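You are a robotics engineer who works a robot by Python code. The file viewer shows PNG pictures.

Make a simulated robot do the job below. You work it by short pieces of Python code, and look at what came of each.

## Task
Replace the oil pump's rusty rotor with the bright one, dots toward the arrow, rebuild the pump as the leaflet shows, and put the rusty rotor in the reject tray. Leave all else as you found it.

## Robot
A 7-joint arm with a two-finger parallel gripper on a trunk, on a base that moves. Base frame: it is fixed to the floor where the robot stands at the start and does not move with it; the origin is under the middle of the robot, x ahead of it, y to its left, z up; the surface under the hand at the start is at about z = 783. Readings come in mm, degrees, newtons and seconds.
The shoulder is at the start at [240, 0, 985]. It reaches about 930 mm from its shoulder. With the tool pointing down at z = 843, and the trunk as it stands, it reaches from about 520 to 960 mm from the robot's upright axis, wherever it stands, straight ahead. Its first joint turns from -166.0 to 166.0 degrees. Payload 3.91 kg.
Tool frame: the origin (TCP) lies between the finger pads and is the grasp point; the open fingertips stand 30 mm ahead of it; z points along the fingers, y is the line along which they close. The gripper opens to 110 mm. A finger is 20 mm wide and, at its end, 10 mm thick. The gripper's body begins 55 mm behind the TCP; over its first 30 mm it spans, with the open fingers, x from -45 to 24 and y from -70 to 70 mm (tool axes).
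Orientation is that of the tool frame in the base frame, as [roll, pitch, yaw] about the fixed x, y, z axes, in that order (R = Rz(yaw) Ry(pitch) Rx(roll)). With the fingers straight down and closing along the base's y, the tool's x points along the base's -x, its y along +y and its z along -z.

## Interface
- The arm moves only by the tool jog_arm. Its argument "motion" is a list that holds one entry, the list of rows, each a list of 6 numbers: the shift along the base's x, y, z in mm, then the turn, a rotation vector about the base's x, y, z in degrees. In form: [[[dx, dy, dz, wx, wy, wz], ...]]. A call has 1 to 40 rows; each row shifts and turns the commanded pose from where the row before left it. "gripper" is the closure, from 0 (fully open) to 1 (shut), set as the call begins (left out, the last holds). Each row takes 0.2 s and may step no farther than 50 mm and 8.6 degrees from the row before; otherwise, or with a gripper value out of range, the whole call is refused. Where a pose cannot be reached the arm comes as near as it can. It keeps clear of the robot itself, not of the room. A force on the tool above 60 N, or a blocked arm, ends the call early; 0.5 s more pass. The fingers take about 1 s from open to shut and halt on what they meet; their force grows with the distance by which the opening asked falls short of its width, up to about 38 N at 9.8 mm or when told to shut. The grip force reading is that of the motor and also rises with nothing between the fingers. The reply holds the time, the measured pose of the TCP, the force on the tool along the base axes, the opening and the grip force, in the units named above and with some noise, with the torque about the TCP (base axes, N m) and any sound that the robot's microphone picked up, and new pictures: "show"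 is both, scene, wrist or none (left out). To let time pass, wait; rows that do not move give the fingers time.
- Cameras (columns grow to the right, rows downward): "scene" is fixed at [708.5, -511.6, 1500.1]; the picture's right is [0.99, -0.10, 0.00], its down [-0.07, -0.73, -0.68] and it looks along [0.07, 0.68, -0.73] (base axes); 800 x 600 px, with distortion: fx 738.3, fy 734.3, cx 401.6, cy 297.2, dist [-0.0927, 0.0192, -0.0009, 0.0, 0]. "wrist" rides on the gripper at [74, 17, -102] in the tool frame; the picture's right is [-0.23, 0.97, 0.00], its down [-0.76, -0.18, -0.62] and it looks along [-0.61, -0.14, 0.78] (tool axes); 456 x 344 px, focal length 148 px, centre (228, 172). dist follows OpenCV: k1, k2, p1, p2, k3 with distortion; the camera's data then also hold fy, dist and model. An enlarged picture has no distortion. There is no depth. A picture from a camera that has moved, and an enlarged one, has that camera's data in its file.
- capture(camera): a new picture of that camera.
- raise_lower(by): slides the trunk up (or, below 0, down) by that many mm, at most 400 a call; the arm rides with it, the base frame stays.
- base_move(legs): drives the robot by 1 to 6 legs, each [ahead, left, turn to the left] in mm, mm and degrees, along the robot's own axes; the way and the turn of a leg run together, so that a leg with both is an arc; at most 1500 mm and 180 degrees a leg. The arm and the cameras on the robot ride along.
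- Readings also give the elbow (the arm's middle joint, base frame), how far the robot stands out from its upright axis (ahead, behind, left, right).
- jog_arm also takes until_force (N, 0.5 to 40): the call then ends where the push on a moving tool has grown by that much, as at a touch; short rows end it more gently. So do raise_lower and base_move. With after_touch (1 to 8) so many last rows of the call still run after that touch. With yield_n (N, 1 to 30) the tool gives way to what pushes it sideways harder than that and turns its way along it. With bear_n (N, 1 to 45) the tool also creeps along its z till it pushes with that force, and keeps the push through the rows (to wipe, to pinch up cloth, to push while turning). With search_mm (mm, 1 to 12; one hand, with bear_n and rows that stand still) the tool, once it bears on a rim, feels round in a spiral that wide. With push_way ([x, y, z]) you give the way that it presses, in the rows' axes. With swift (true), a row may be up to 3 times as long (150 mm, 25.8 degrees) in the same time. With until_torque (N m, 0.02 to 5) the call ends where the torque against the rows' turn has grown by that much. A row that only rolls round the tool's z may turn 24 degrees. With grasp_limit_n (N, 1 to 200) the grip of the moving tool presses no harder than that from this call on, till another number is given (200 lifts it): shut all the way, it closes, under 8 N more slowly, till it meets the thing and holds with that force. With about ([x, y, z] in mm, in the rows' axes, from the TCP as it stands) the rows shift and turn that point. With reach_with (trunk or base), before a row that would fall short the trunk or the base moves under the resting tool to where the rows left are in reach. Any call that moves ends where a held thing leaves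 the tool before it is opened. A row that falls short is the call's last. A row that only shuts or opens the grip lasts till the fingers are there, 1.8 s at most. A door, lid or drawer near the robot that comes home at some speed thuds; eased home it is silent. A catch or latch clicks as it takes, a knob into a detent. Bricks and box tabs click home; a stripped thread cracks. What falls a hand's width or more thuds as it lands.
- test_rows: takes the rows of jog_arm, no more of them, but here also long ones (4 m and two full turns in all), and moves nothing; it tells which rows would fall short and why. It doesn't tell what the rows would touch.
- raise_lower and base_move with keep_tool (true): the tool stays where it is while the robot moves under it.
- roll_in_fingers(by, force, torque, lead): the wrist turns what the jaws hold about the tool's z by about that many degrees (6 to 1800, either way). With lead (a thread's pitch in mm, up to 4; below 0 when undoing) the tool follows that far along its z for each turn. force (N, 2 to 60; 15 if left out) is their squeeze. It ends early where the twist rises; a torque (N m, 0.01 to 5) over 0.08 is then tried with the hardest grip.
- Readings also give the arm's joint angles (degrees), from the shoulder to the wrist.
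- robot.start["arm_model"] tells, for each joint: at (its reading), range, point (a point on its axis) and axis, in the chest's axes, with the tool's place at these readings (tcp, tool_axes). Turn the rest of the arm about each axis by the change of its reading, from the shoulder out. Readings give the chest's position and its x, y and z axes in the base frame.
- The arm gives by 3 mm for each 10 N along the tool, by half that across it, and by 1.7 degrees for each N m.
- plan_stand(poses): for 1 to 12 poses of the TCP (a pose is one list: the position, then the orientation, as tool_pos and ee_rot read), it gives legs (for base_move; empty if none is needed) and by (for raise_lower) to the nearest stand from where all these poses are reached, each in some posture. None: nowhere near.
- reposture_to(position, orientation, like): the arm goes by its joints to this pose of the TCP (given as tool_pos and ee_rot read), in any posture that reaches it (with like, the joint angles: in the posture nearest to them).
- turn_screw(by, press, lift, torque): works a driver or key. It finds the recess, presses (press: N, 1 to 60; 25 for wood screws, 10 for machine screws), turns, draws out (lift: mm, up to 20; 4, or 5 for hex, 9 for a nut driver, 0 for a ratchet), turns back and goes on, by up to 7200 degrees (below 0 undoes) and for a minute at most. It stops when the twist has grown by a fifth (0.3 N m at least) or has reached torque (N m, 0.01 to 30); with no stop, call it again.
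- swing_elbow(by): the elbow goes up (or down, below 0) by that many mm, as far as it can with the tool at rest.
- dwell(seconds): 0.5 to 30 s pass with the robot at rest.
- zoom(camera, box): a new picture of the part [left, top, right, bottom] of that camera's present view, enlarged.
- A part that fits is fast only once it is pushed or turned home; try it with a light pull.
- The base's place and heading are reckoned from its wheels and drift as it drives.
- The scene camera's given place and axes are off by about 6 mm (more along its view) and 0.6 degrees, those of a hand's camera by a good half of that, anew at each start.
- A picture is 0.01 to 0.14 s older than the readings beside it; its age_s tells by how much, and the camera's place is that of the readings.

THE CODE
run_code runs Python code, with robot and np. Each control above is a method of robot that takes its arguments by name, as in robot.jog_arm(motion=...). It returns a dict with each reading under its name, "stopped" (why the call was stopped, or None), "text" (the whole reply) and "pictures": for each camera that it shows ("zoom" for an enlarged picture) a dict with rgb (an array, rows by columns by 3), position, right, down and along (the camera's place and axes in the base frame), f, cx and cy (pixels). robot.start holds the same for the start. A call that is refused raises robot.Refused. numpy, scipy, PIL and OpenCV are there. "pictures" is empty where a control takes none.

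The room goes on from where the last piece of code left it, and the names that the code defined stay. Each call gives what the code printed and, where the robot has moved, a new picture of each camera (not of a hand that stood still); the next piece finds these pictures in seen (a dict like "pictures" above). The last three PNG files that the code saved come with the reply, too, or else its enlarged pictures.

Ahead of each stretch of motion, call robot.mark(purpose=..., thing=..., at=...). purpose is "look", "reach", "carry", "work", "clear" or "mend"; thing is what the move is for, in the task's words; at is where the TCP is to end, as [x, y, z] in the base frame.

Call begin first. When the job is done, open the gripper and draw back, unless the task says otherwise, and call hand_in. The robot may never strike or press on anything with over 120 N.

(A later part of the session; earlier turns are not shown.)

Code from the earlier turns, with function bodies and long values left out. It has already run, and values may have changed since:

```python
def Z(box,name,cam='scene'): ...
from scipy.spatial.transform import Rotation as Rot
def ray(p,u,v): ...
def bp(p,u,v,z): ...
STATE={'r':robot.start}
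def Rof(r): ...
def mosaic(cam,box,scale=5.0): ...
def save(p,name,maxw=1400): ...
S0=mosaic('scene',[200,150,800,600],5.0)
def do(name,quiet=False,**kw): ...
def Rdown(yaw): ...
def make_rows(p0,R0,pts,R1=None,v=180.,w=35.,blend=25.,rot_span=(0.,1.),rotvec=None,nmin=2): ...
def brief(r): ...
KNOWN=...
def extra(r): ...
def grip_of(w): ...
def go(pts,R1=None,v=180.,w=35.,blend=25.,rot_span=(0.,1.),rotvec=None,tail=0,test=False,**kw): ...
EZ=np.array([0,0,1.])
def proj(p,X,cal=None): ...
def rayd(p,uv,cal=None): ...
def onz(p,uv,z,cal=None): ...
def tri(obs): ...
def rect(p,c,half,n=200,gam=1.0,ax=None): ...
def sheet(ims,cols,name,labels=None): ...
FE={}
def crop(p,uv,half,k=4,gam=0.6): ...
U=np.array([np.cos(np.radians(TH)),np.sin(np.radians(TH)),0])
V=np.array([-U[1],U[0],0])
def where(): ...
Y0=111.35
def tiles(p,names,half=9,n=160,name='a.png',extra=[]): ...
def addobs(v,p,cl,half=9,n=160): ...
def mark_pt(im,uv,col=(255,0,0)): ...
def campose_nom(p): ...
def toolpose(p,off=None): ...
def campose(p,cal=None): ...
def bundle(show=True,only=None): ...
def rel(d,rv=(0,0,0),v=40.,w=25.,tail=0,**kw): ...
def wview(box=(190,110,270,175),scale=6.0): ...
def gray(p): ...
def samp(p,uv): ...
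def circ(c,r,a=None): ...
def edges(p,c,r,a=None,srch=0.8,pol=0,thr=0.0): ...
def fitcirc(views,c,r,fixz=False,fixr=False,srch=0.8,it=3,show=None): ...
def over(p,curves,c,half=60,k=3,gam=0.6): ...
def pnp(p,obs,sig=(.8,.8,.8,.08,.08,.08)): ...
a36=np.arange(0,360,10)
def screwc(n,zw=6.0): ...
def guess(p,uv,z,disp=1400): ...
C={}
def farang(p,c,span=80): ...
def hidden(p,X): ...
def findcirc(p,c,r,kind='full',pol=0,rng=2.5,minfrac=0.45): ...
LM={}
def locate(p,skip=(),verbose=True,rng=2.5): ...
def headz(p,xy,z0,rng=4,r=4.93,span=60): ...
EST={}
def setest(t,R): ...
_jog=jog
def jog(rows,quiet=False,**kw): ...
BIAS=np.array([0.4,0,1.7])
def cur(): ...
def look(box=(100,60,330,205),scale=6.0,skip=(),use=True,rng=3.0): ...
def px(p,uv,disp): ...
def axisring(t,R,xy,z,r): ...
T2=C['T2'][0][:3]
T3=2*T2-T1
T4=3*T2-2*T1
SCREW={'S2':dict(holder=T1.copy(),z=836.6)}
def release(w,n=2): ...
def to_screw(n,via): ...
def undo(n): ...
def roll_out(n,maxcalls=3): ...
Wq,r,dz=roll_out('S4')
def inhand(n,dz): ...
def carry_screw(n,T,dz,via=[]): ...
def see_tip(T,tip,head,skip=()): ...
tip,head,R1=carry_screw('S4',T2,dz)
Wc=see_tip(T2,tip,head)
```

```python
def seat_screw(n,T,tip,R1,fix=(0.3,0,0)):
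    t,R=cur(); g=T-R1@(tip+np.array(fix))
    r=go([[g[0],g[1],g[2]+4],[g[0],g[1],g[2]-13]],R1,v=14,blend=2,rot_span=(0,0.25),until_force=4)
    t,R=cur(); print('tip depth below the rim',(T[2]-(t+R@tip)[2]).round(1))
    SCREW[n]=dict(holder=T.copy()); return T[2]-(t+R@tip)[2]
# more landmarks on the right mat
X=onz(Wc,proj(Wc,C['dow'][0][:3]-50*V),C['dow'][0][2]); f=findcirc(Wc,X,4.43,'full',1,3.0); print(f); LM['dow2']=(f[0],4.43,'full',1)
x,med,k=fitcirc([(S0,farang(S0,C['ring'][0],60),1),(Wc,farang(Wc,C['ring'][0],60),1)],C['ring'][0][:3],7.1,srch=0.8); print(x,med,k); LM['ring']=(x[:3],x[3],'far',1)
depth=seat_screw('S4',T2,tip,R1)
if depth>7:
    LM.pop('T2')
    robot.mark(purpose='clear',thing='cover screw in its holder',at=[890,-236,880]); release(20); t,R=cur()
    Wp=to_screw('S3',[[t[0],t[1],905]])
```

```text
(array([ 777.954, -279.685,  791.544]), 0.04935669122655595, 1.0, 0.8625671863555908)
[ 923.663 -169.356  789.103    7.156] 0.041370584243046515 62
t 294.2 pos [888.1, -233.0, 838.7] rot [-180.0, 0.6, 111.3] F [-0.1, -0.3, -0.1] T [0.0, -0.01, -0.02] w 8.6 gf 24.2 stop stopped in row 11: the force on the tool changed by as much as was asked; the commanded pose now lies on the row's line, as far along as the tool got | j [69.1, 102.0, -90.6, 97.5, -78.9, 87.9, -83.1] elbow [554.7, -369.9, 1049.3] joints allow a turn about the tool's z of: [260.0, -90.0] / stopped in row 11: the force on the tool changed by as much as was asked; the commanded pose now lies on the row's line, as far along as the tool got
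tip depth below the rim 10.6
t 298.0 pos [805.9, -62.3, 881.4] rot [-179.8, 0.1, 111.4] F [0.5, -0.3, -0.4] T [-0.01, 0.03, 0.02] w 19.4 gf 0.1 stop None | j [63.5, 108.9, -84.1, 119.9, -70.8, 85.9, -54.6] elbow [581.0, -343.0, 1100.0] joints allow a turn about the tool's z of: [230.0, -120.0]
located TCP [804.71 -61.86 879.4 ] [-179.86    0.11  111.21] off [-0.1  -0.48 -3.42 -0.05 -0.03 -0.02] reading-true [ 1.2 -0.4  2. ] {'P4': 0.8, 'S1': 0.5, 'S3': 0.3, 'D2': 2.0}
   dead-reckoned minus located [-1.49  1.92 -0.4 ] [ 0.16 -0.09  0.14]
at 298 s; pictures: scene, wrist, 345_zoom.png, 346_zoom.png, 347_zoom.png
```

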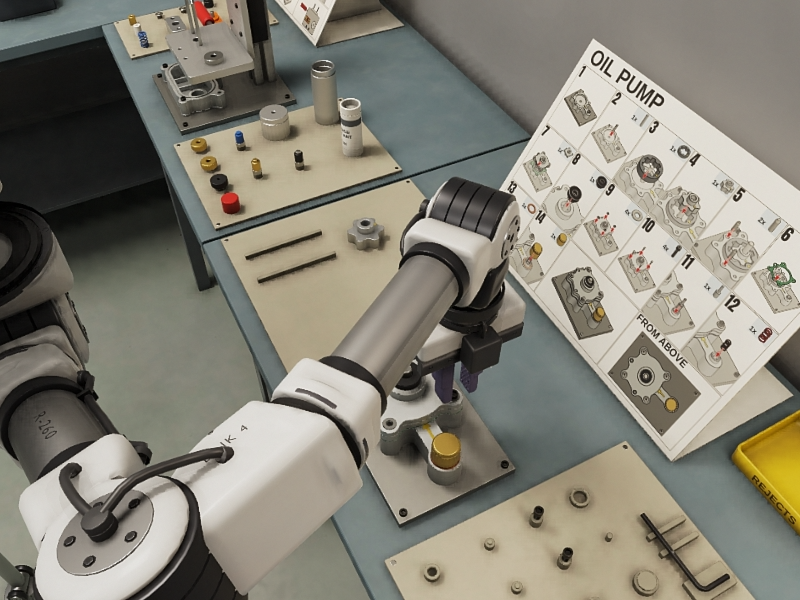

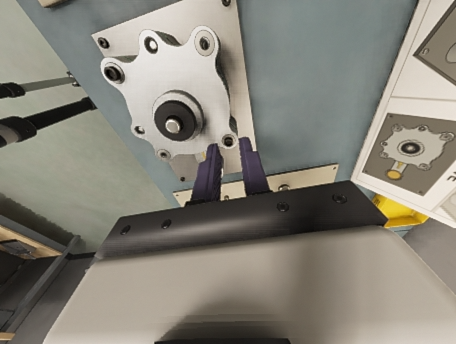

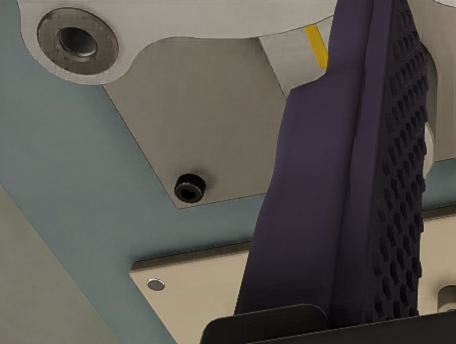

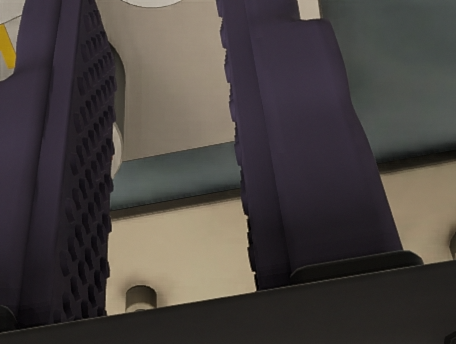

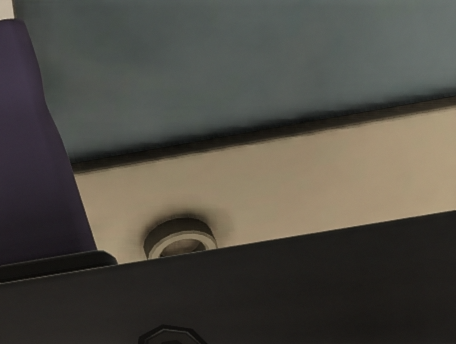

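```python
def jog(rows,quiet=False,**kw):
    rows=np.asarray(rows,float).reshape(-1,6); r=_jog(rows,quiet,**kw)
    rd=np.array(r['tool_pos'])-BIAS
    if any(k in kw for k in('bear_n','yield_n','search_mm','about')): setest(rd,Rof(r))
    elif r['stopped']:
        import re
        m=re.search(r'row (\d+)',r['stopped']); k=int(m.group(1)) if m else len(rows)
        P=EST['t']+np.r_[np.zeros((1,3)),np.cumsum(rows[:,:3],0)]
        Q=np.concatenate([np.linspace(P[i],P[i+1],20) for i in range(max(0,k-4),min(k,len(rows)))])
        EST['t']=Q[np.linalg.norm(Q-rd,axis=1).argmin()]; EST['R']=Rof(r)
    else:
        EST['t']=EST['t']+rows[:,:3].sum(0)
        for w in rows[:,3:]: EST['R']=Rot.from_rotvec(w,degrees=True).as_matrix()@EST['R']
    return r
def brief(r):
    return 't %.1f pos %s rot %s F %s T %s w %.1f gf %.1f j7 %.0f'%(r['time_s'],r['tool_pos'],r['ee_rot'],r['contact_force'],r['torque'],r['gripper_width'],r['grip_force'],r['joint angles'][6])
def extra(r): return ' / '.join(l[:150] for l in r['text'].split('\n') if l.strip() and not l.startswith(KNOWN+('joints allow',)))
def undo(n):
    s=FE[n]
    go([[s[0],s[1],873],[s[0],s[1],867.1]],Rdown(Y0),v=25,blend=3,tail=1)
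    robot.mark(purpose='work',thing='cover screw (undo)',at=[float(s[0]),float(s[1]),875.0]); LM.pop(n,None)
    return roll_out(n)
Wq,r,dz=undo('S3')
```

```text
t 299.3 pos [804.1, -59.6, 868.2] rot [-179.8, 0.1, 111.3] F [-1.1, -0.7, 0.7] T [-0.01, 0.0, -0.01] w 19.4 gf 0.2 j7 -54 
t 363.1 pos [803.2, -59.2, 870.7] rot [179.6, 0.4, -148.2] F [-0.6, 0.7, -0.6] T [0.04, 0.04, 0.02] w 16.6 gf 0.1 j7 -152 mean force: [-0.07, 0.12, 0.07] / fingers rolled: -820.0 / strokes: 8
located TCP [802.72 -60.02 869.13] [ 179.59    0.26 -148.13] off [-1.07 -0.08 -0.19 -0.09 -0.03  0.17] reading-true [0.5 0.8 1.6] {'P2': 0.9, 'P3': 0.4, 'ring': 0.3}
   dead-reckoned minus located [ 0.08  0.82 -0.13] [ 0.07 -0.12 -0.07]
head top (np.float64(843.33), np.float32(0.93)) TCP-head 25.80042442174704
t 414.5 pos [803.1, -60.3, 876.8] rot [179.2, 0.4, -147.5] F [-0.1, 0.1, -0.8] T [0.02, 0.02, -0.01] w 8.7 gf 23.6 j7 -152 fingers rolled: -720.0 / strokes: 5 / stopped: it has come off its thread and is still held
located TCP [802.91 -60.32 875.24] [ 179.19    0.28 -147.53] off [ 0.21 -0.99 -1.24 -0.04  0.02  0.05] reading-true [0.2 0.  1.6] {'P2': 4.3, 'P3': 0.9, 'D1': 1.0, 'ring': 0.7}
   dead-reckoned minus located [-0.21  0.02 -0.14] [ 0.06 -0.1   0.03]
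head top (np.float64(851.24), np.float32(1.14)) TCP-head 23.99754853064826
at 415 s; pictures: scene, wrist, a.png
```

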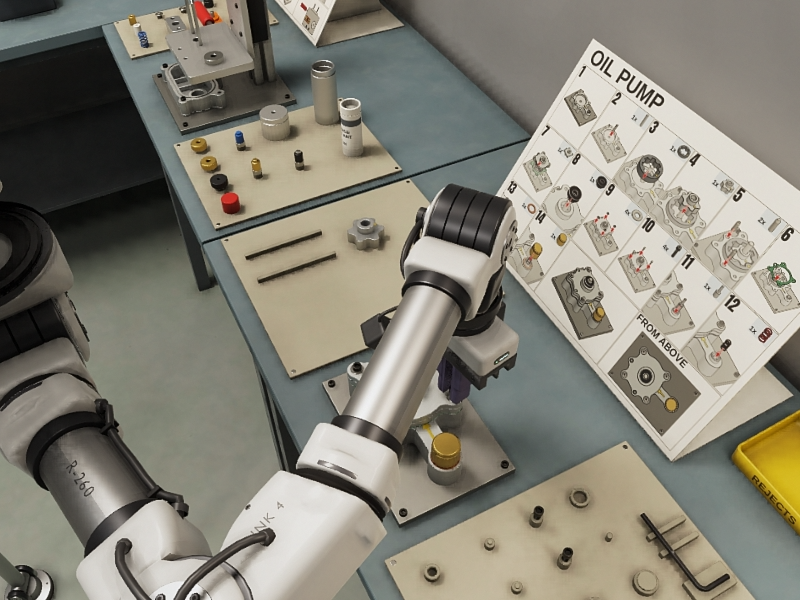

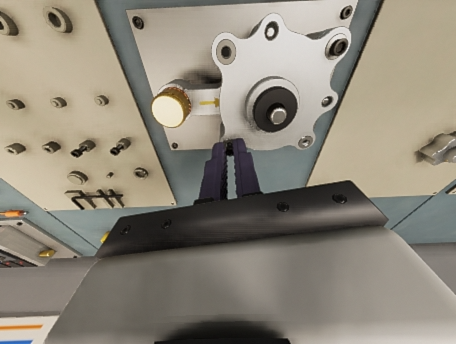

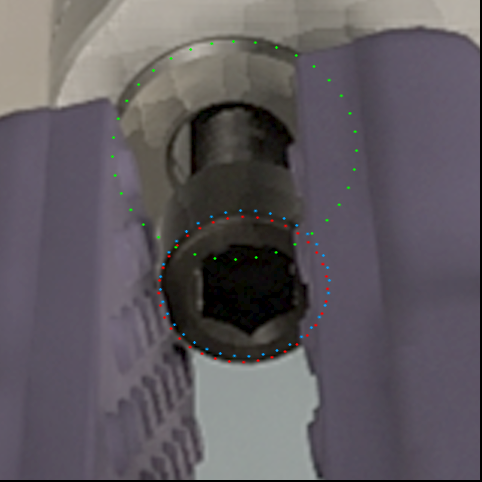

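```python
def carry_screw(n,T,dz,via=[]):
    tip,head=inhand(n,dz); t,R=cur(); tip[1]=0; head[1]=0; print('tip in hand',tip,'head',head)
    ax=(tip-head)/np.linalg.norm(tip-head); R0=Rdown(Y0); corr=Rot.align_vectors([[0,0,-1.]],[R0@ax])[0].as_matrix(); R1=corr@R0
    goal=T+[0,0,9]-R1@tip
    robot.mark(purpose='carry',thing='cover screw (to its holder)',at=[float(goal[0]),float(goal[1]),float(goal[2]-19)])
    p0,R0=cur()
    rows=np.r_[[[0,0,2,0,0,0],[0,0,4,0,0,0],[0,0,6,0,0,0],[0,0,9,0,0,0]],
               make_rows(p0+[0,0,21],R0,[[t[0],t[1],925]]+via+[[goal[0],goal[1],915],goal],R1,v=140,w=50,blend=20,rot_span=(0.08,0.85)),np.zeros((1,6))]
    jog(rows)
    return tip,head,R1
LM['T3']=(T3,3.05,'full',1)
tip,head,R1=carry_screw('S3',T3,dz)
Wc=see_tip(T3,tip,head)
print(findcirc(Wc,T3,3.05,'full',1,3.0),T3)
```

```text
tip in hand [-0.225  0.    50.297] head [-0.354  0.    23.999]
t 419.8 pos [909.2, -281.1, 856.3] rot [-179.9, 0.6, 111.7] F [0.7, -0.1, 0.7] T [-0.02, 0.01, -0.01] w 8.7 gf 24.2 j7 -92 
located TCP [ 908.92 -282.75  855.9 ] [179.92   0.44 111.63] off [ 0.36 -0.48  0.06 -0.   -0.01 -0.01] reading-true [0.3 1.7 0.4] {'dow2': 0.1, 'T3': 0.2}
   dead-reckoned minus located [-0.59  0.26 -0.86] [ 0.12  0.13 -0.28]
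tip - hole [ 0.71 -0.37  9.86]
(array([ 908.5  , -282.895,  795.75 ]), 0.042172229667682526, 0.8611111111111112, 0.6477246880531311) [ 908.506 -282.931  795.75 ]
at 420 s; pictures: scene, wrist, a.png
```

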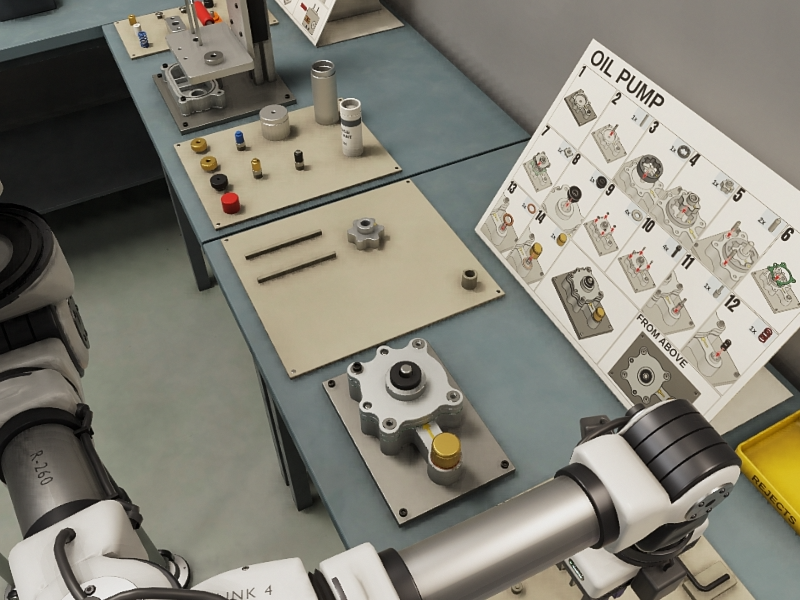

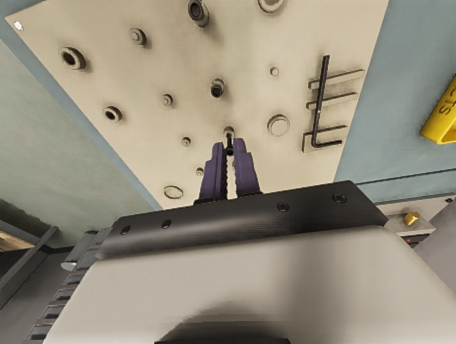

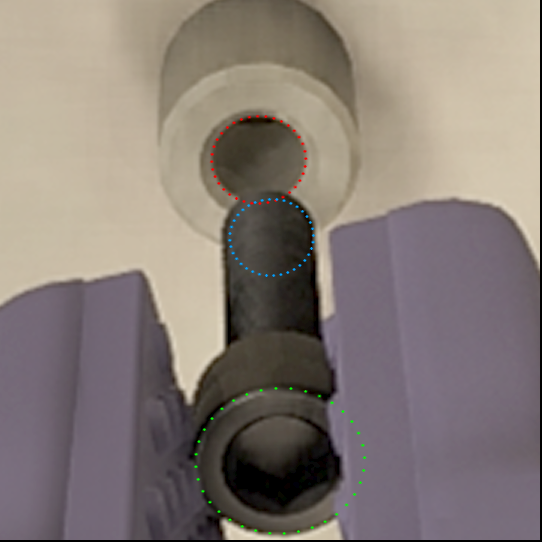

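```python
depth=seat_screw('S3',T3,tip,R1,fix=(0.1,0,0))
if depth>7:
    LM.pop('T3')
    robot.mark(purpose='clear',thing='cover screw in its holder',at=[908,-283,880]); release(20); t,R=cur()
    def to_screw(n,via):
        s=FE[n]
        robot.mark(purpose='reach',thing='cover screw',at=[float(s[0]),float(s[1]),867.0])
        go(via+[[s[0],s[1],918],[s[0],s[1],879]],Rdown(Y0),v=160,w=50,blend=20,tail=1)
        return look((100,50,330,205))
    Wp=to_screw('S1',[[t[0],t[1],915]]); save(Wp,'a.png',700)
```

```text
t 422.5 pos [907.7, -281.4, 837.4] rot [-180.0, 0.5, 111.2] F [-0.9, -0.2, 0.1] T [-0.01, 0.02, 0.02] w 8.7 gf 24.3 j7 -91 stopped in row 11: the force on the tool changed by as much as was asked; the commanded pose now lies on the row's line, as far along as the tool got
tip depth below the rim 10.3
t 427.4 pos [701.7, -12.0, 881.1] rot [-179.9, 0.1, 111.3] F [-0.4, 0.5, 0.1] T [-0.02, 0.03, -0.02] w 19.6 gf 0.1 j7 -37 
located TCP [702.04 -12.4  880.45] [-179.77   -0.05  111.28] off [-0.43 -0.75 -1.43 -0.05  0.17  0.  ] reading-true [-0.3  0.4  0.7] {'P1': 0.7, 'P2': 0.9, 'S1': 0.9, 'D1': 1.6, 'D2': 1.1, 'LA': 0.6}
   dead-reckoned minus located [ 1.11 -0.5  -1.45] [ 0.04 -0.23  0.07]
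at 427 s; pictures: scene, wrist, a.png
```

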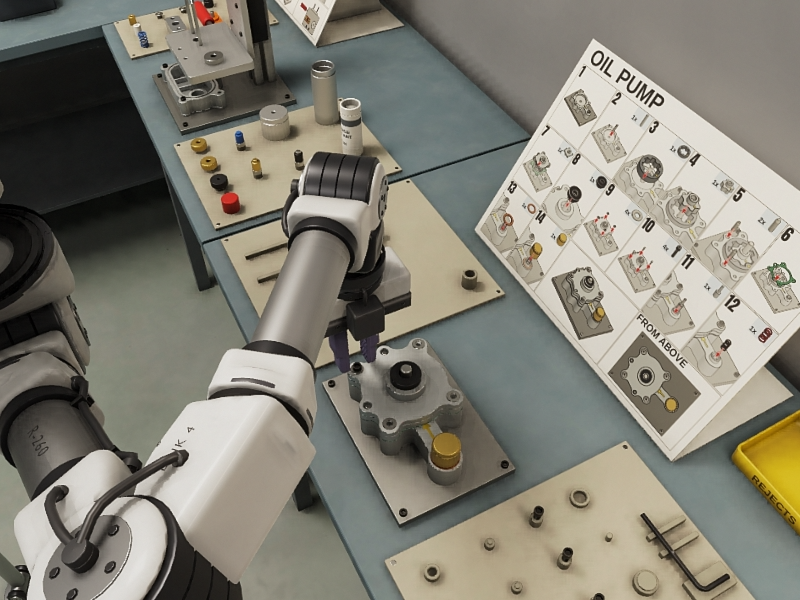

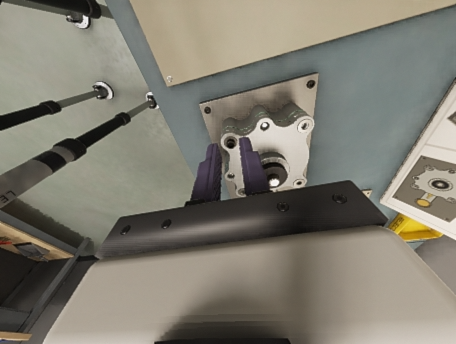

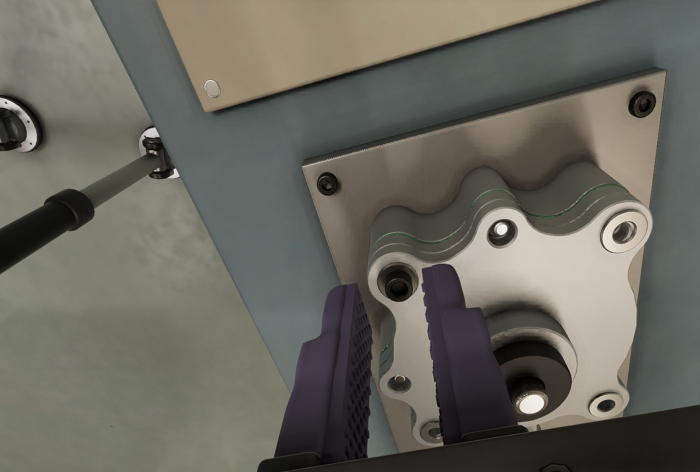

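```python
Wq,r,dz=undo('S1')
```

```text
t 428.5 pos [705.6, -12.9, 869.1] rot [-179.9, 0.1, 111.3] F [0.2, -0.3, 0.1] T [-0.01, -0.02, 0.05] w 19.6 gf 0.0 j7 -37 
t 489.4 pos [703.7, -13.1, 871.5] rot [179.6, -0.3, -136.0] F [0.2, -0.1, 0.5] T [-0.02, -0.01, 0.07] w 16.1 gf 0.0 j7 -143 mean force: [0.29, 0.01, 0.05] / fingers rolled: -840.0 / strokes: 6
located TCP [702.91 -13.01 870.1 ] [ 179.62   -0.4  -136.03] off [ 0.28 -0.68 -0.13 -0.1  -0.02 -0.09] reading-true [ 0.8 -0.1  1.4] {'P1': 1.5, 'P2': 0.3, 'P3': 0.6, 'D1': 0.7, 'D2': 1.5}
   dead-reckoned minus located [ 0.39 -0.09 -0.3 ] [ 0.08 -0.06  0.03]
head top (np.float64(844.35), np.float32(0.88)) TCP-head 25.74508312787941
t 541.8 pos [703.1, -12.9, 879.9] rot [179.7, -0.2, -125.2] F [-0.2, -0.1, 0.0] T [0.03, 0.0, 0.02] w 8.7 gf 27.2 j7 -156 fingers rolled: -730.0 / strokes: 5 / stopped: it has come off its thread and is still held
located TCP [703.55 -12.76 877.31] [ 179.61   -0.48 -125.2 ] off [ 0.32  0.34 -1.23 -0.1  -0.02 -0.08] reading-true [-0.5 -0.1  2.6] {'P1': 0.8, 'P3': 0.5, 'D2': 1.1}
   dead-reckoned minus located [-0.85 -0.14  0.89] [ 0.18 -0.24 -0.  ]
head top (np.float64(851.41), np.float32(1.07)) TCP-head 25.89730218462796
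at 542 s; pictures: scene, wrist, a.png
```

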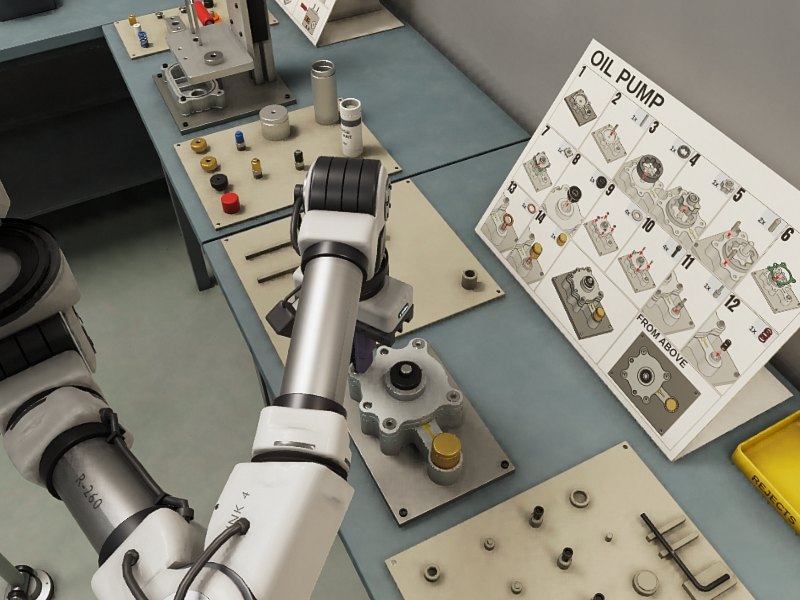

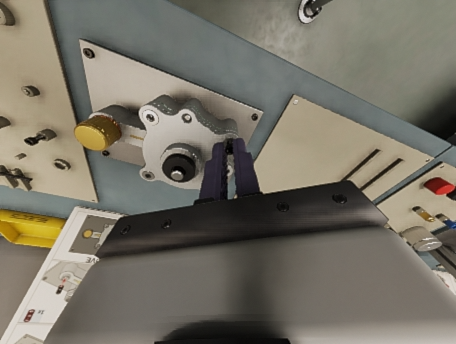

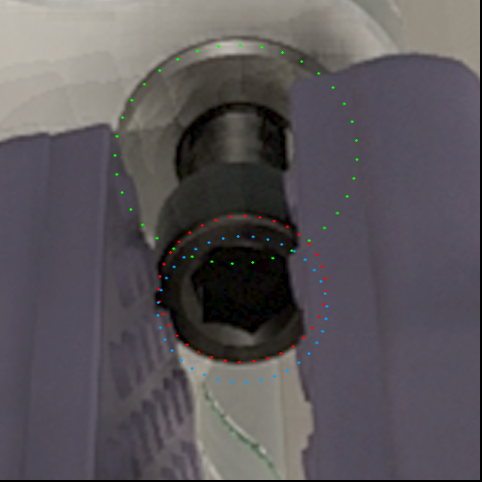

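```python
LM['T4']=(T4,3.05,'full',1)
tip,head,R1=carry_screw('S1',T4,dz,via=[[790,-136,940]])
Wc=see_tip(T4,tip,head)
print(findcirc(Wc,T4,3.05,'full',1,3.0),T4)
S4w=mosaic('scene',[335,325,475,480],6.0); save(S4w,'b.png')
```

```text
tip in hand [-0.095  0.    52.199] head [ 0.126  0.    25.9  ]
t 547.9 pos [927.0, -329.6, 857.1] rot [-180.0, -0.1, 111.3] F [-0.1, -0.1, -0.1] T [0.02, -0.02, 0.0] w 8.7 gf 27.7 j7 -100 
located TCP [ 927.45 -331.42  856.39] [179.91  -0.3  111.28] off [-0.4  -0.31  0.11 -0.    0.    0.  ] reading-true [-0.5  1.8  0.7] {'T4': 0.1}
   dead-reckoned minus located [-0.57  1.4   0.56] [0.14 0.15 0.07]
tip - hole [ 0.71 -1.52  8.44]
(array([ 926.76, -329.69,  795.75]), 0.04901037527823049, 0.8888888888888888, 0.6753875017166138) [ 926.754 -329.703  795.75 ]
at 548 s; pictures: scene, wrist, a.png, b.png
```

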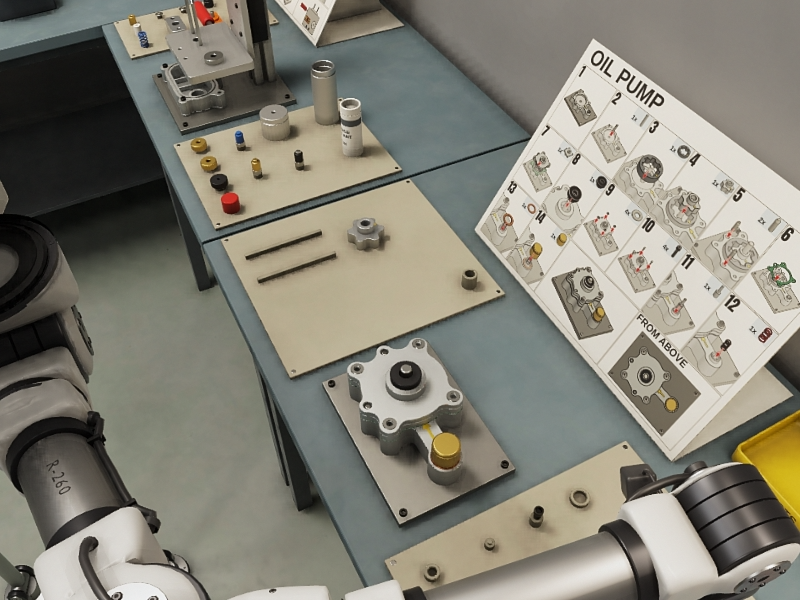

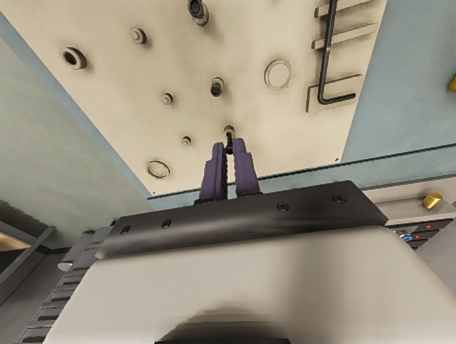

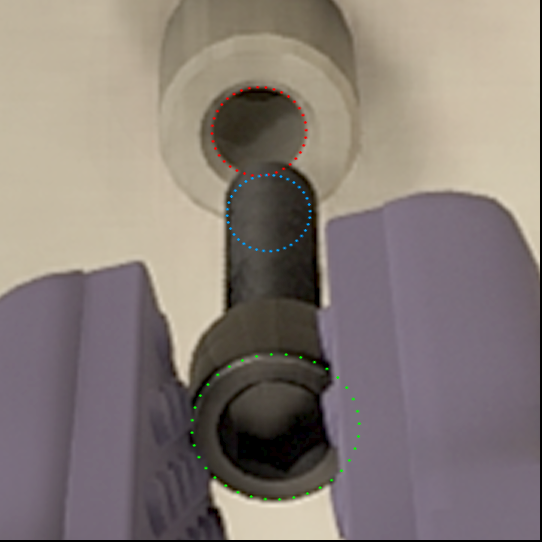

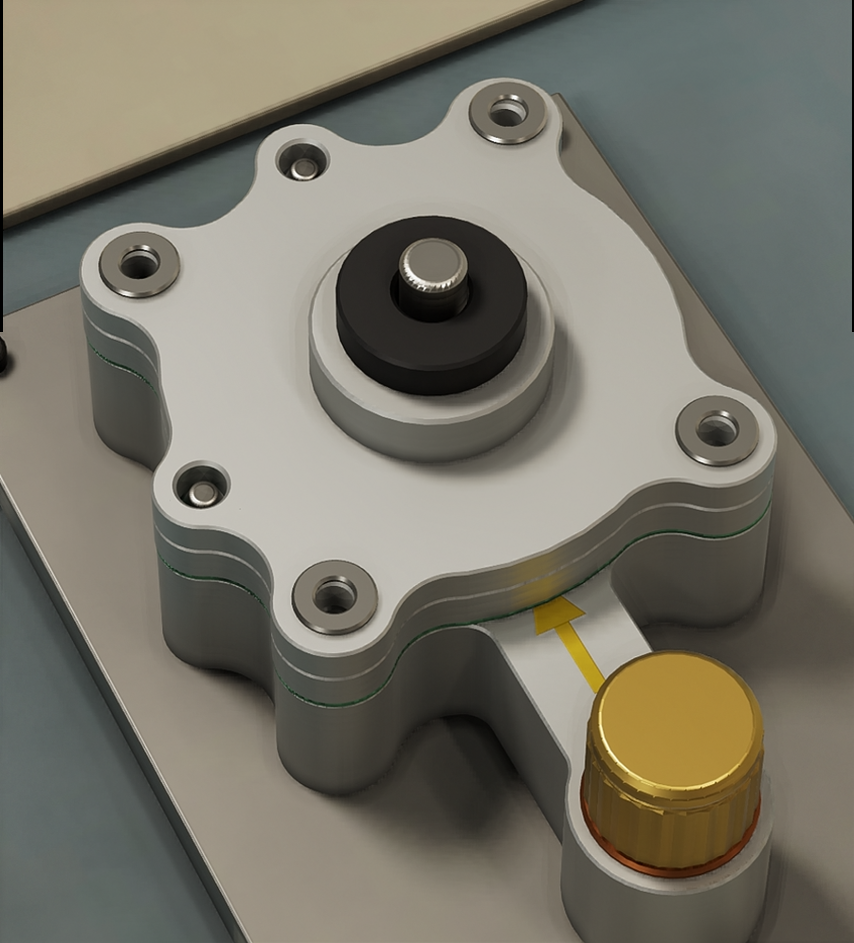

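```python
WZ=835.85; WA={}
for n in('S1','S2','S3','S4'):
    c=np.r_[FE[n][:2],WZ-0.3]
    x,med,k=fitcirc([(S4w,farang(S4w,c,100),1)],c,7.2,fixz=True,srch=1.2); WA[n]=x[:3].copy(); print(n,x,med,k,x[:2]-FE[n][:2])
depth=seat_screw('S1',T4,tip,R1,fix=(0.3,0.1,0))
if depth>7:
    LM.pop('T4')
    robot.mark(purpose='clear',thing='cover screw in its holder',at=[927,-330,880]); release(18); t,R=cur()
    s=WA['S3']
    robot.mark(purpose='reach',thing='washer',at=[float(s[0]),float(s[1]),865.0])
    go([[t[0],t[1],900],[s[0]+4,s[1]-8,900],[s[0],s[1],873]],Rdown(Y0),v=160,blend=20,tail=1)
    Wp=look((100,50,330,205)); t,R=cur()
    f=findcirc(Wp,s,7.2,'far',1,1.5); print(f,s)
    sheet([over(Wp,[circ(s,7.2,a36)],s,80,3)],1,'a.png')
```

```text
S1 [702.925 -12.609 835.55    7.503] 0.017733863552428453 51 [-0.233  0.291]
S2 [774.65   16.003 835.55    7.478] 0.0251393577729635 49 [0.357 1.411]
S3 [803.319 -59.807 835.55    7.513] 0.02687350290452528 51 [0.095 0.125]
S4 [732.201 -87.487 835.55    7.485] 0.009777817457186977 51 [0.07  0.074]
t 550.5 pos [926.3, -327.9, 839.6] rot [179.9, -0.1, 111.3] F [-0.8, -0.3, 0.5] T [0.02, 0.02, 0.01] w 8.7 gf 27.2 j7 -100 stopped in row 10: the force on the tool changed by as much as was asked; the commanded pose now lies on the row's line, as far along as the tool got
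tip depth below the rim 10.0
t 554.7 pos [801.7, -59.5, 876.0] rot [-180.0, -0.1, 111.3] F [0.7, -0.6, -0.6] T [0.0, 0.02, -0.03] w 18.5 gf 0.1 j7 -54 
located TCP [802.63 -58.57 873.87] [179.97  -0.23 111.16] off [-0.24 -0.52 -0.55 -0.07  0.01 -0.16] reading-true [-0.9 -0.9  2.1] {'P4': 1.5, 'D1': 0.1, 'D2': 0.6, 'RA': 0.8}
   dead-reckoned minus located [ 0.69 -1.24 -0.87] [-0.22 -0.05  0.19]
(array([803.625, -60.552, 835.55 ]), 0.04271231775189133, 1.0, 0.5063447952270508) [803.319 -59.807 835.55 ]
at 555 s; pictures: scene, wrist, a.png
```

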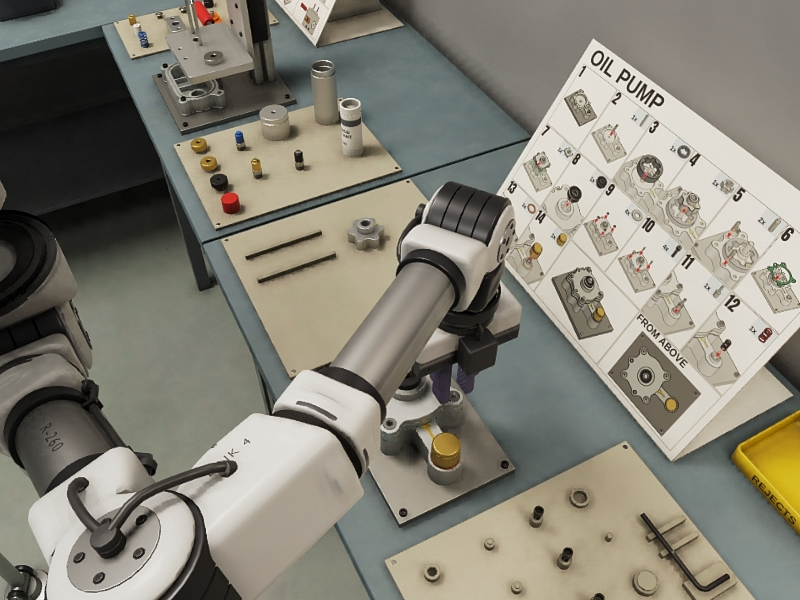

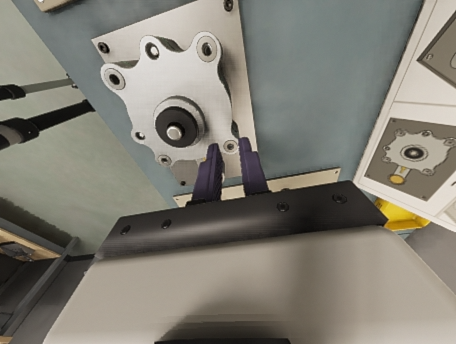

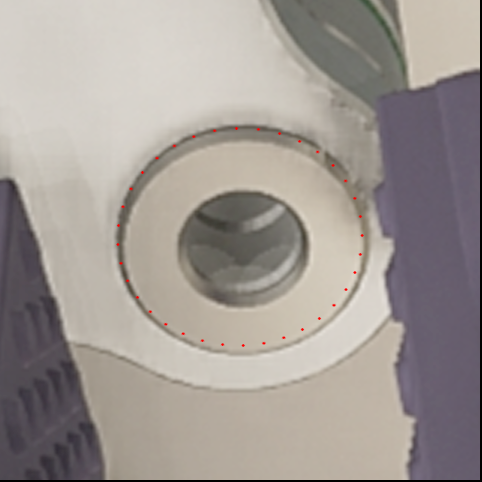

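```python
def pinch(xy,zsurf,R1=None,limit=14):
    R1=Rdown(Y0) if R1 is None else R1
    r=go([[xy[0],xy[1],zsurf+33.5],[xy[0],xy[1],zsurf+27.5]],R1,v=8,blend=2,rot_span=(0,0.4),until_force=3)
    print('touch at est z',EST['t'][2].round(2))
    r=jog(np.zeros((2,6)),gripper=1.0,grasp_limit_n=limit)
    return r
r=pinch((803.4,-60.0),834.6)
Wp=look((100,50,330,205)); t,R=cur()
sheet([over(Wp,[circ(s,7.5,a36),axisring(t,R,(0,0),29.3,7.5)],s,80,3)],1,'a.png')
```

```text
t 556.9 pos [805.1, -60.4, 866.9] rot [-180.0, -0.1, 111.3] F [0.0, -0.6, 0.2] T [-0.02, 0.01, -0.01] w 18.4 gf 0.0 j7 -54 stopped in row 8: the force on the tool changed by as much as was asked; the commanded pose now lies on the row's line, as far along as the tool got
touch at est z 865.22
t 558.1 pos [805.0, -60.4, 866.9] rot [179.9, -0.1, 111.7] F [0.9, -0.6, -1.5] T [-0.02, 0.01, 0.01] w 13.8 gf 11.5 j7 -54 mean force: [-0.19, 0.05, 0.06]
located TCP [804.68 -59.45 866.09] [179.93  -0.23 111.61] off [-0.5  -0.57  0.36 -0.05  0.02 -0.05] reading-true [ 0.3 -0.9  0.8] {'P4': 0.7, 'D2': 0.3}
   dead-reckoned minus located [-1.28 -0.55 -0.87] [-0.14  0.01 -0.31]
at 558 s; pictures: scene, wrist, a.png
```

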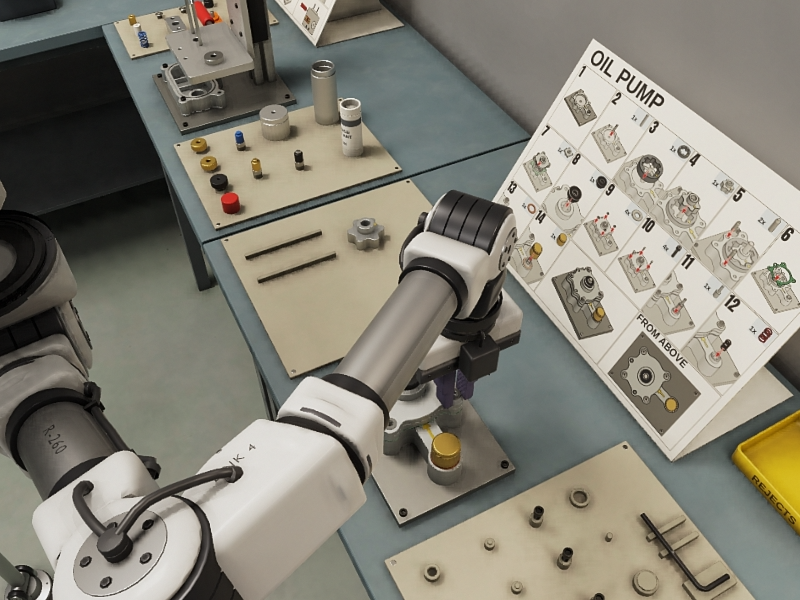

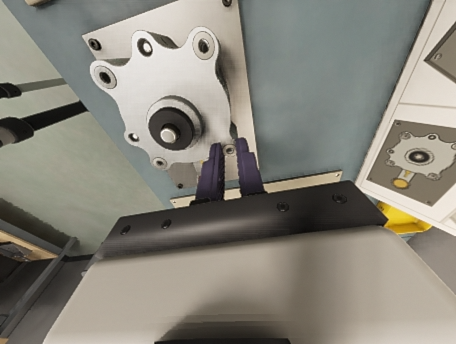

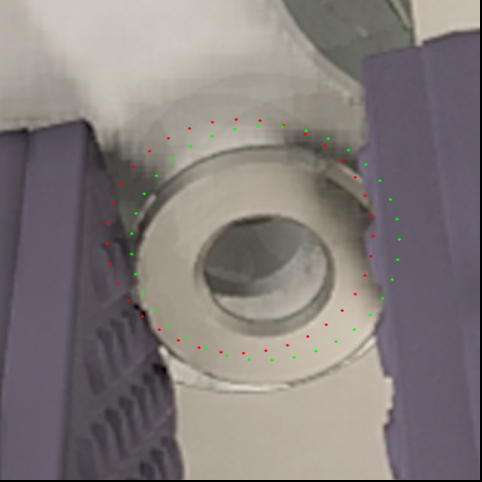

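```python
def UV(u,v,z): return u*U+v*V+z*EZ
MZ=783.35
SPOT={'S3':UV(800,-186,MZ),'S2':UV(765,-186,MZ),'S4':UV(800,-151,MZ),'S1':UV(765,-151,MZ)}
def lay_washer(n,via=[],zc=882):
    g=SPOT[n]; t,R=cur()
    robot.mark(purpose='carry',thing='washer (to the mat)',at=[float(g[0]),float(g[1]),814.5])
    go([[t[0],t[1],zc]]+via+[[g[0],g[1],zc-10],[g[0],g[1],MZ+37]],Rdown(Y0),v=130,blend=[8]+[20]*(len(via)+1))
    r=go([g[0],g[1],MZ+27],v=8,until_force=3)
    print('touch at est z',EST['t'][2].round(2))
    return r
r=lay_washer('S3')
Wp=wview((190,110,266,167)); t,R=toolpose(Wp)
sheet([over(Wp,[axisring(t,R,(0,0),29.3,7.5)],t-[0,0,30],80,3)],1,'a.png')
```

```text
t 561.0 pos [812.3, 117.1, 820.5] rot [180.0, -0.1, 111.5] F [1.1, 0.0, -0.4] T [0.01, 0.01, -0.01] w 13.7 gf 10.9 j7 -34 
t 562.9 pos [811.9, 118.7, 815.7] rot [180.0, 0.0, 111.5] F [-0.5, 0.0, 0.9] T [-0.03, 0.02, 0.0] w 13.7 gf 11.6 j7 -33 stopped in row 7: the force on the tool changed by as much as was asked; the commanded pose now lies on the row's line, as far along as the tool got
touch at est z 813.98
at 563 s; pictures: scene, wrist, a.png
```

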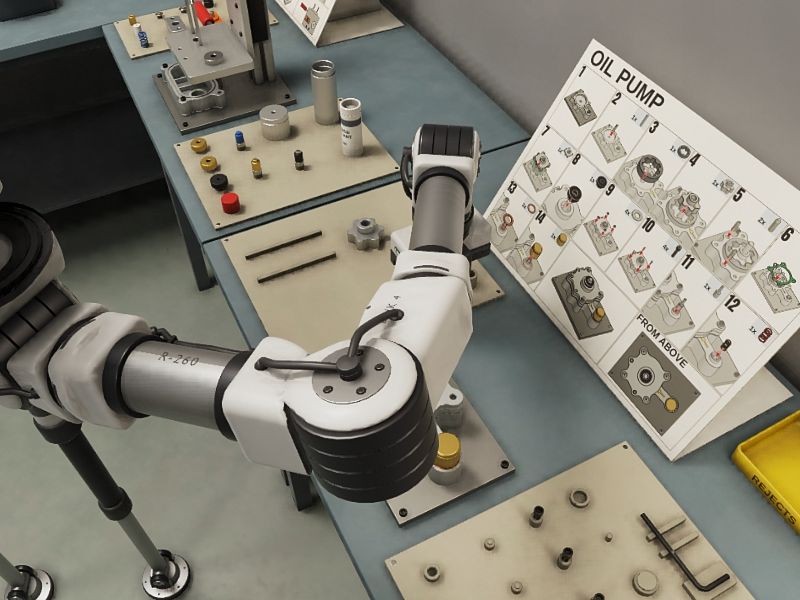

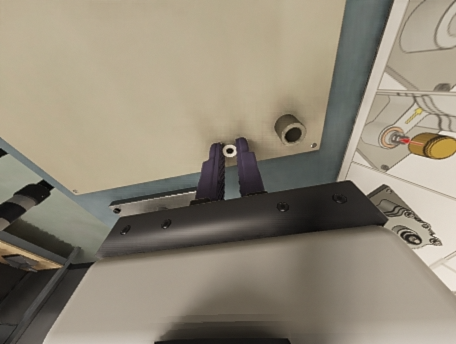

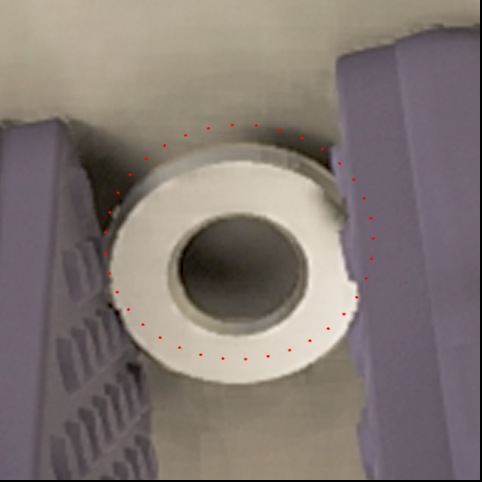

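```python
print(STATE['r']['elbow'],STATE['r']['joint angles'])
def brief(r):
    return 't %.1f pos %s rot %s F %s T %s w %.1f gf %.1f j7 %.0f elb %s'%(r['time_s'],r['tool_pos'],r['ee_rot'],r['contact_force'],r['torque'],r['gripper_width'],r['grip_force'],r['joint angles'][6],np.round(r['elbow']).astype(int).tolist())
def to_washer(n,via=[],zc=884):
    t,R=cur(); s=WA[n]
    robot.mark(purpose='clear',thing='washer on the mat',at=[float(t[0]),float(t[1]),840.0]); release(19.5,1)
    robot.mark(purpose='reach',thing='washer',at=[float(s[0]),float(s[1]),865.5])
    go([[t[0],t[1],zc]]+via+[[s[0],s[1],zc+4],[s[0],s[1],872]],Rdown(Y0),v=130,blend=[25]+[20]*len(via)+[10],tail=1)
    e=cur()[0]; p=look((100,50,330,205)); t,R=cur()
    f=findcirc(p,np.r_[s[:2],835.7],7.5,'far',1,2.0); print('washer seen at',f[0].round(2),'expected',s.round(2))
    return p,f[0],e
Wp,c,e=to_washer('S2')
def aim(c,e,gain=0.7):
    t,R=cur(); d=(c-t)[:2]; setest(np.r_[c[:2]-gain*d,t[2]],Rdown(Y0)); return c[:2]
r=pinch(aim(c,e),834.6)
Wp=look((100,50,330,205)); t,R=cur()
sheet([over(Wp,[circ(c,7.5,a36),axisring(t,R,(0,0),29.3,7.5)],c,80,3)],1,'a.png')
```

```text
[701.3, -226.4, 1061.9] [34.6, 103.3, -92.7, 113.7, -78.8, 82.3, -33.4]
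t 565.6 pos [774.1, 15.7, 873.7] rot [-179.8, 0.3, 111.3] F [0.1, -0.1, 0.0] T [-0.01, 0.01, 0.04] w 19.3 gf 0.1 j7 -40 elb [627, -314, 1087] 
located TCP [774.3   16.61 872.82] [-179.74    0.37  111.13] off [-0.6   0.22 -0.97  0.02  0.04 -0.02] reading-true [-0.2 -0.9  0.9] {'P1': 0.8, 'P2': 0.3, 'D1': 0.2, 'D2': 0.6, 'LA': 0.4}
   dead-reckoned minus located [ 0.35 -0.61 -0.82] [ 0.44 -0.1   0.22]
washer seen at [774.9   15.81 835.7 ] expected [774.65  16.   835.55]
t 567.7 pos [773.2, 15.6, 867.2] rot [-179.8, 0.3, 111.3] F [-0.7, -2.0, 0.1] T [-0.02, 0.0, -0.01] w 19.3 gf 0.0 j7 -40 elb [630, -315, 1083] stopped in row 8: the force on the tool changed by as much as was asked; the commanded pose now lies on the row's line, as far along as the tool got
touch at est z 865.51
t 569.2 pos [773.2, 15.6, 867.3] rot [-179.8, 0.3, 111.3] F [0.8, 1.0, 0.1] T [-0.03, 0.02, 0.0] w 13.4 gf 11.8 j7 -40 elb [630, -315, 1083] mean force: [-0.05, 0.01, -0.03]
located TCP [774.05  15.48 865.69] [-179.8    0.3  111.1] off [-0.32  0.81 -0.36 -0.    0.05  0.04] reading-true [-0.8  0.1  1.6] {'P1': 0.9, 'P2': 0.2, 'D1': 0.4, 'D2': 0.1, 'LA': 0.3}
   dead-reckoned minus located [ 0.85  0.33 -0.18] [0.  0.  0.2]
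at 569 s; pictures: scene, wrist, a.png
```

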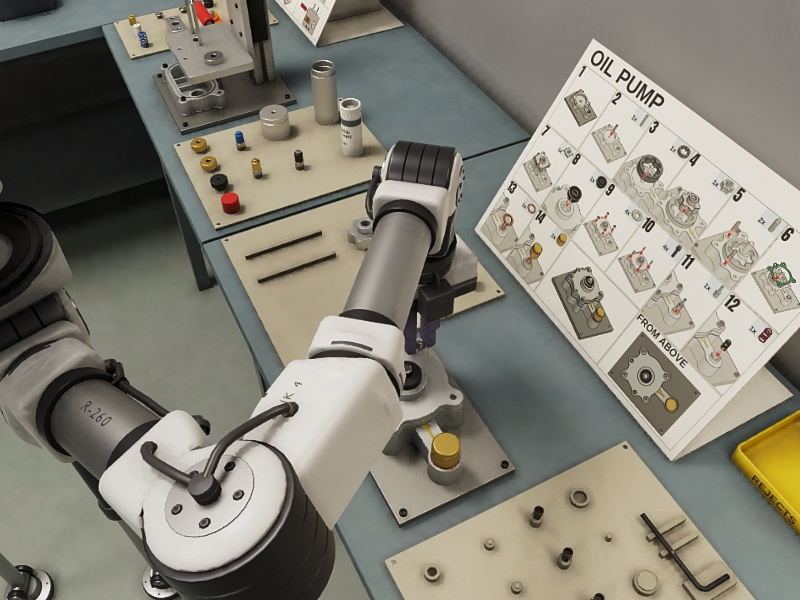

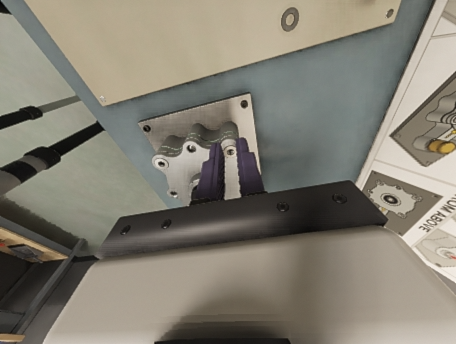

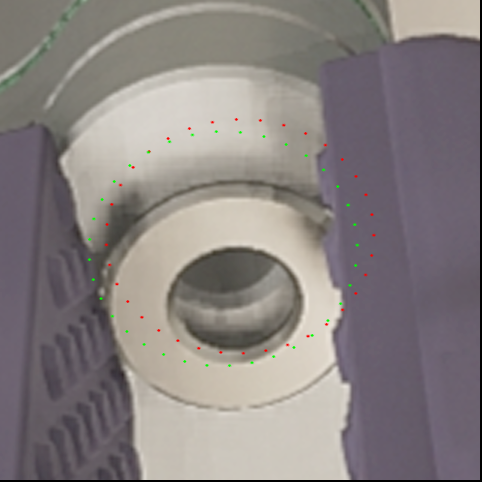

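```python
Wh1=Wp
r=lay_washer('S2')
Wh2=wview((190,110,266,167)); t,R=toolpose(Wh2); im1=over(Wh2,[axisring(t,R,(0,0),29.3,7.5)],t-[0,0,30],80,3)
ok=r['gripper_width']>12
if ok:
    Wp,c,e=to_washer('S1')
    r=pinch(aim(c,e),834.6)
    Wp=look((100,50,330,205)); t,R=cur()
    sheet([im1,over(Wp,[circ(c,7.5,a36),axisring(t,R,(0,0),29.3,7.5)],c,80,3)],2,'a.png')
```

```text
t 571.2 pos [780.2, 104.9, 840.5] rot [-179.9, 0.1, 111.0] F [-0.8, -0.5, 1.3] T [0.02, 0.02, 0.01] w 4.7 gf 0.1 j7 -30 elb [690, -246, 1079] stopped in row 8: the held thing left the tool; the commanded pose is now the measured one
t 575.7 pos [780.5, 104.5, 816.4] rot [-179.9, 0.1, 111.2] F [0.0, 0.6, 0.4] T [-0.01, 0.01, 0.0] w 0.0 gf 29.7 j7 -30 elb [693, -242, 1068] stopped in row 20: the force on the tool changed by as much as was asked; the commanded pose now lies on the row's line, as far along as the tool got
touch at est z 814.71
at 576 s; pictures: scene, wrist, 527_zoom.png
```

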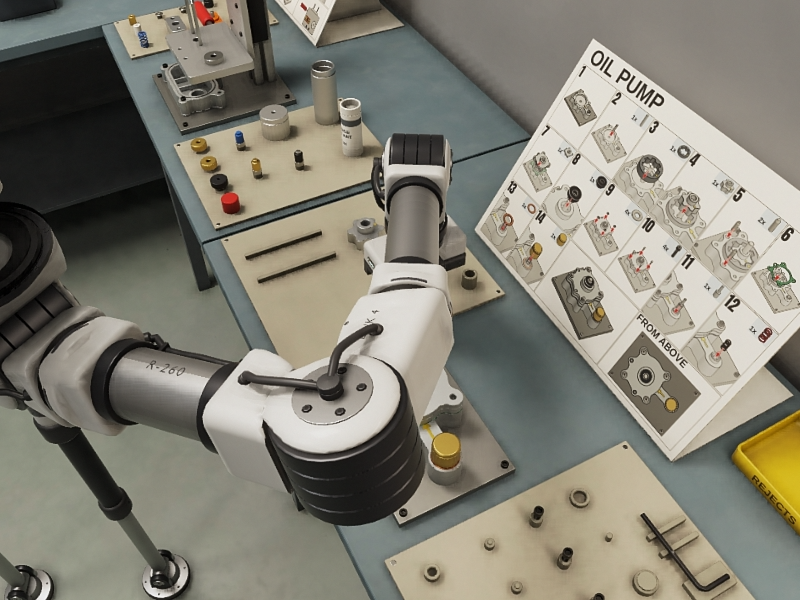

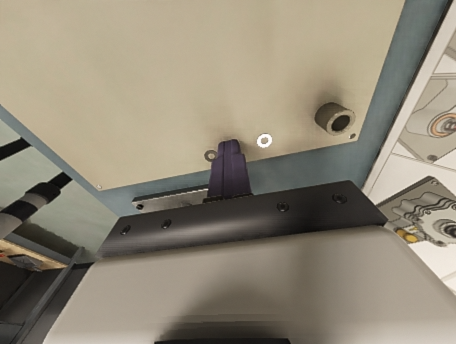

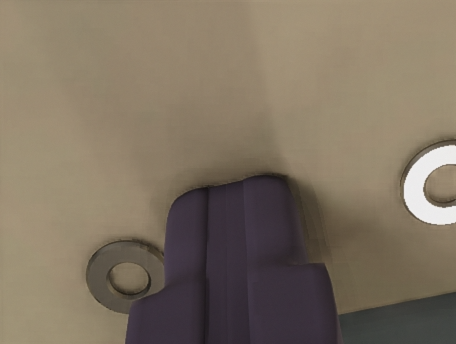

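```python
t,R=cur(); s=WA['S1']
robot.mark(purpose='reach',thing='washer',at=[float(s[0]),float(s[1]),865.5])
jog([[0,0,3,0,0,0],[0,0,8,0,0,0]],quiet=True)
go([[t[0],t[1],884],[s[0],s[1],888],[s[0],s[1],872]],Rdown(Y0),v=130,blend=[25,10],tail=1,gripper=grip_of(19.5),grasp_limit_n=200)
def see_washer(s):
    p=look((100,50,330,205))
    f=findcirc(p,np.r_[s[:2],835.7],7.5,'far',1,2.0); print('washer seen at',f[0].round(2),'expected',s.round(2)); return p,f[0]
Wp,c=see_washer(s)
def pinch(xy,zsurf,R1=None,limit=3):
    R1=Rdown(Y0) if R1 is None else R1
    r=go([[xy[0],xy[1],zsurf+33.5],[xy[0],xy[1],zsurf+27.5]],R1,v=8,blend=2,rot_span=(0,0.4),until_force=3)
    print('touch at est z',EST['t'][2].round(2))
    r=jog([[0,0,-0.3,0,0,0],[0]*6,[0]*6],gripper=1.0,grasp_limit_n=limit)
    return r
r=pinch(aim(c,None),834.6)
Wp=look((100,50,330,205)); t,R=cur()
sheet([over(Wp,[circ(c,7.5,a36),axisring(t,R,(0,0),29.8,7.5)],c,80,3)],2,'a.png')
```

```text
t 579.1 pos [702.9, -13.3, 873.4] rot [180.0, 0.0, 111.1] F [1.1, 0.1, 0.1] T [0.03, 0.0, -0.01] w 19.1 gf 0.0 j7 -36 elb [577, -356, 1086] 
located TCP [702.28 -13.43 871.85] [-179.9    -0.13  111.18] off [-0.36 -0.99 -0.47 -0.05  0.1  -0.04] reading-true [0.6 0.1 1.6] {'P1': 0.9, 'P2': 0.8, 'D1': 0.8, 'D2': 0.5, 'LA': 0.7}
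   dead-reckoned minus located [0.65 0.83 0.15] [-0.08 -0.14  0.17]
washer seen at [703.19 -12.84 835.7 ] expected [702.92 -12.61 835.55]
t 581.0 pos [703.5, -12.8, 866.7] rot [180.0, 0.0, 111.1] F [-1.0, 0.1, 0.4] T [0.03, 0.02, -0.01] w 19.1 gf 0.0 j7 -36 elb [579, -352, 1080] stopped in row 7: the force on the tool changed by as much as was asked; the commanded pose now lies on the row's line, as far along as the tool got
touch at est z 865.02
t 582.2 pos [703.5, -12.8, 866.8] rot [180.0, 0.0, 111.1] F [0.9, 0.0, 0.6] T [-0.04, -0.01, 0.02] w 13.6 gf 3.5 j7 -36 elb [579, -352, 1080] mean force: [-0.44, 0.07, 0.14]
located TCP [703.36 -12.42 865.51] [-179.82   -0.07  111.11] off [-0.18 -0.37 -2.32 -0.03  0.09  0.04] reading-true [ 0.1 -0.4  1.3] {'P1': 0.7, 'P2': 0.4, 'D1': 0.4, 'D2': 0.6, 'LA': 0.6}
   dead-reckoned minus located [-0.17 -0.42 -0.79] [-0.   -0.2  -0.01]
at 582 s; pictures: scene, wrist, a.png
```

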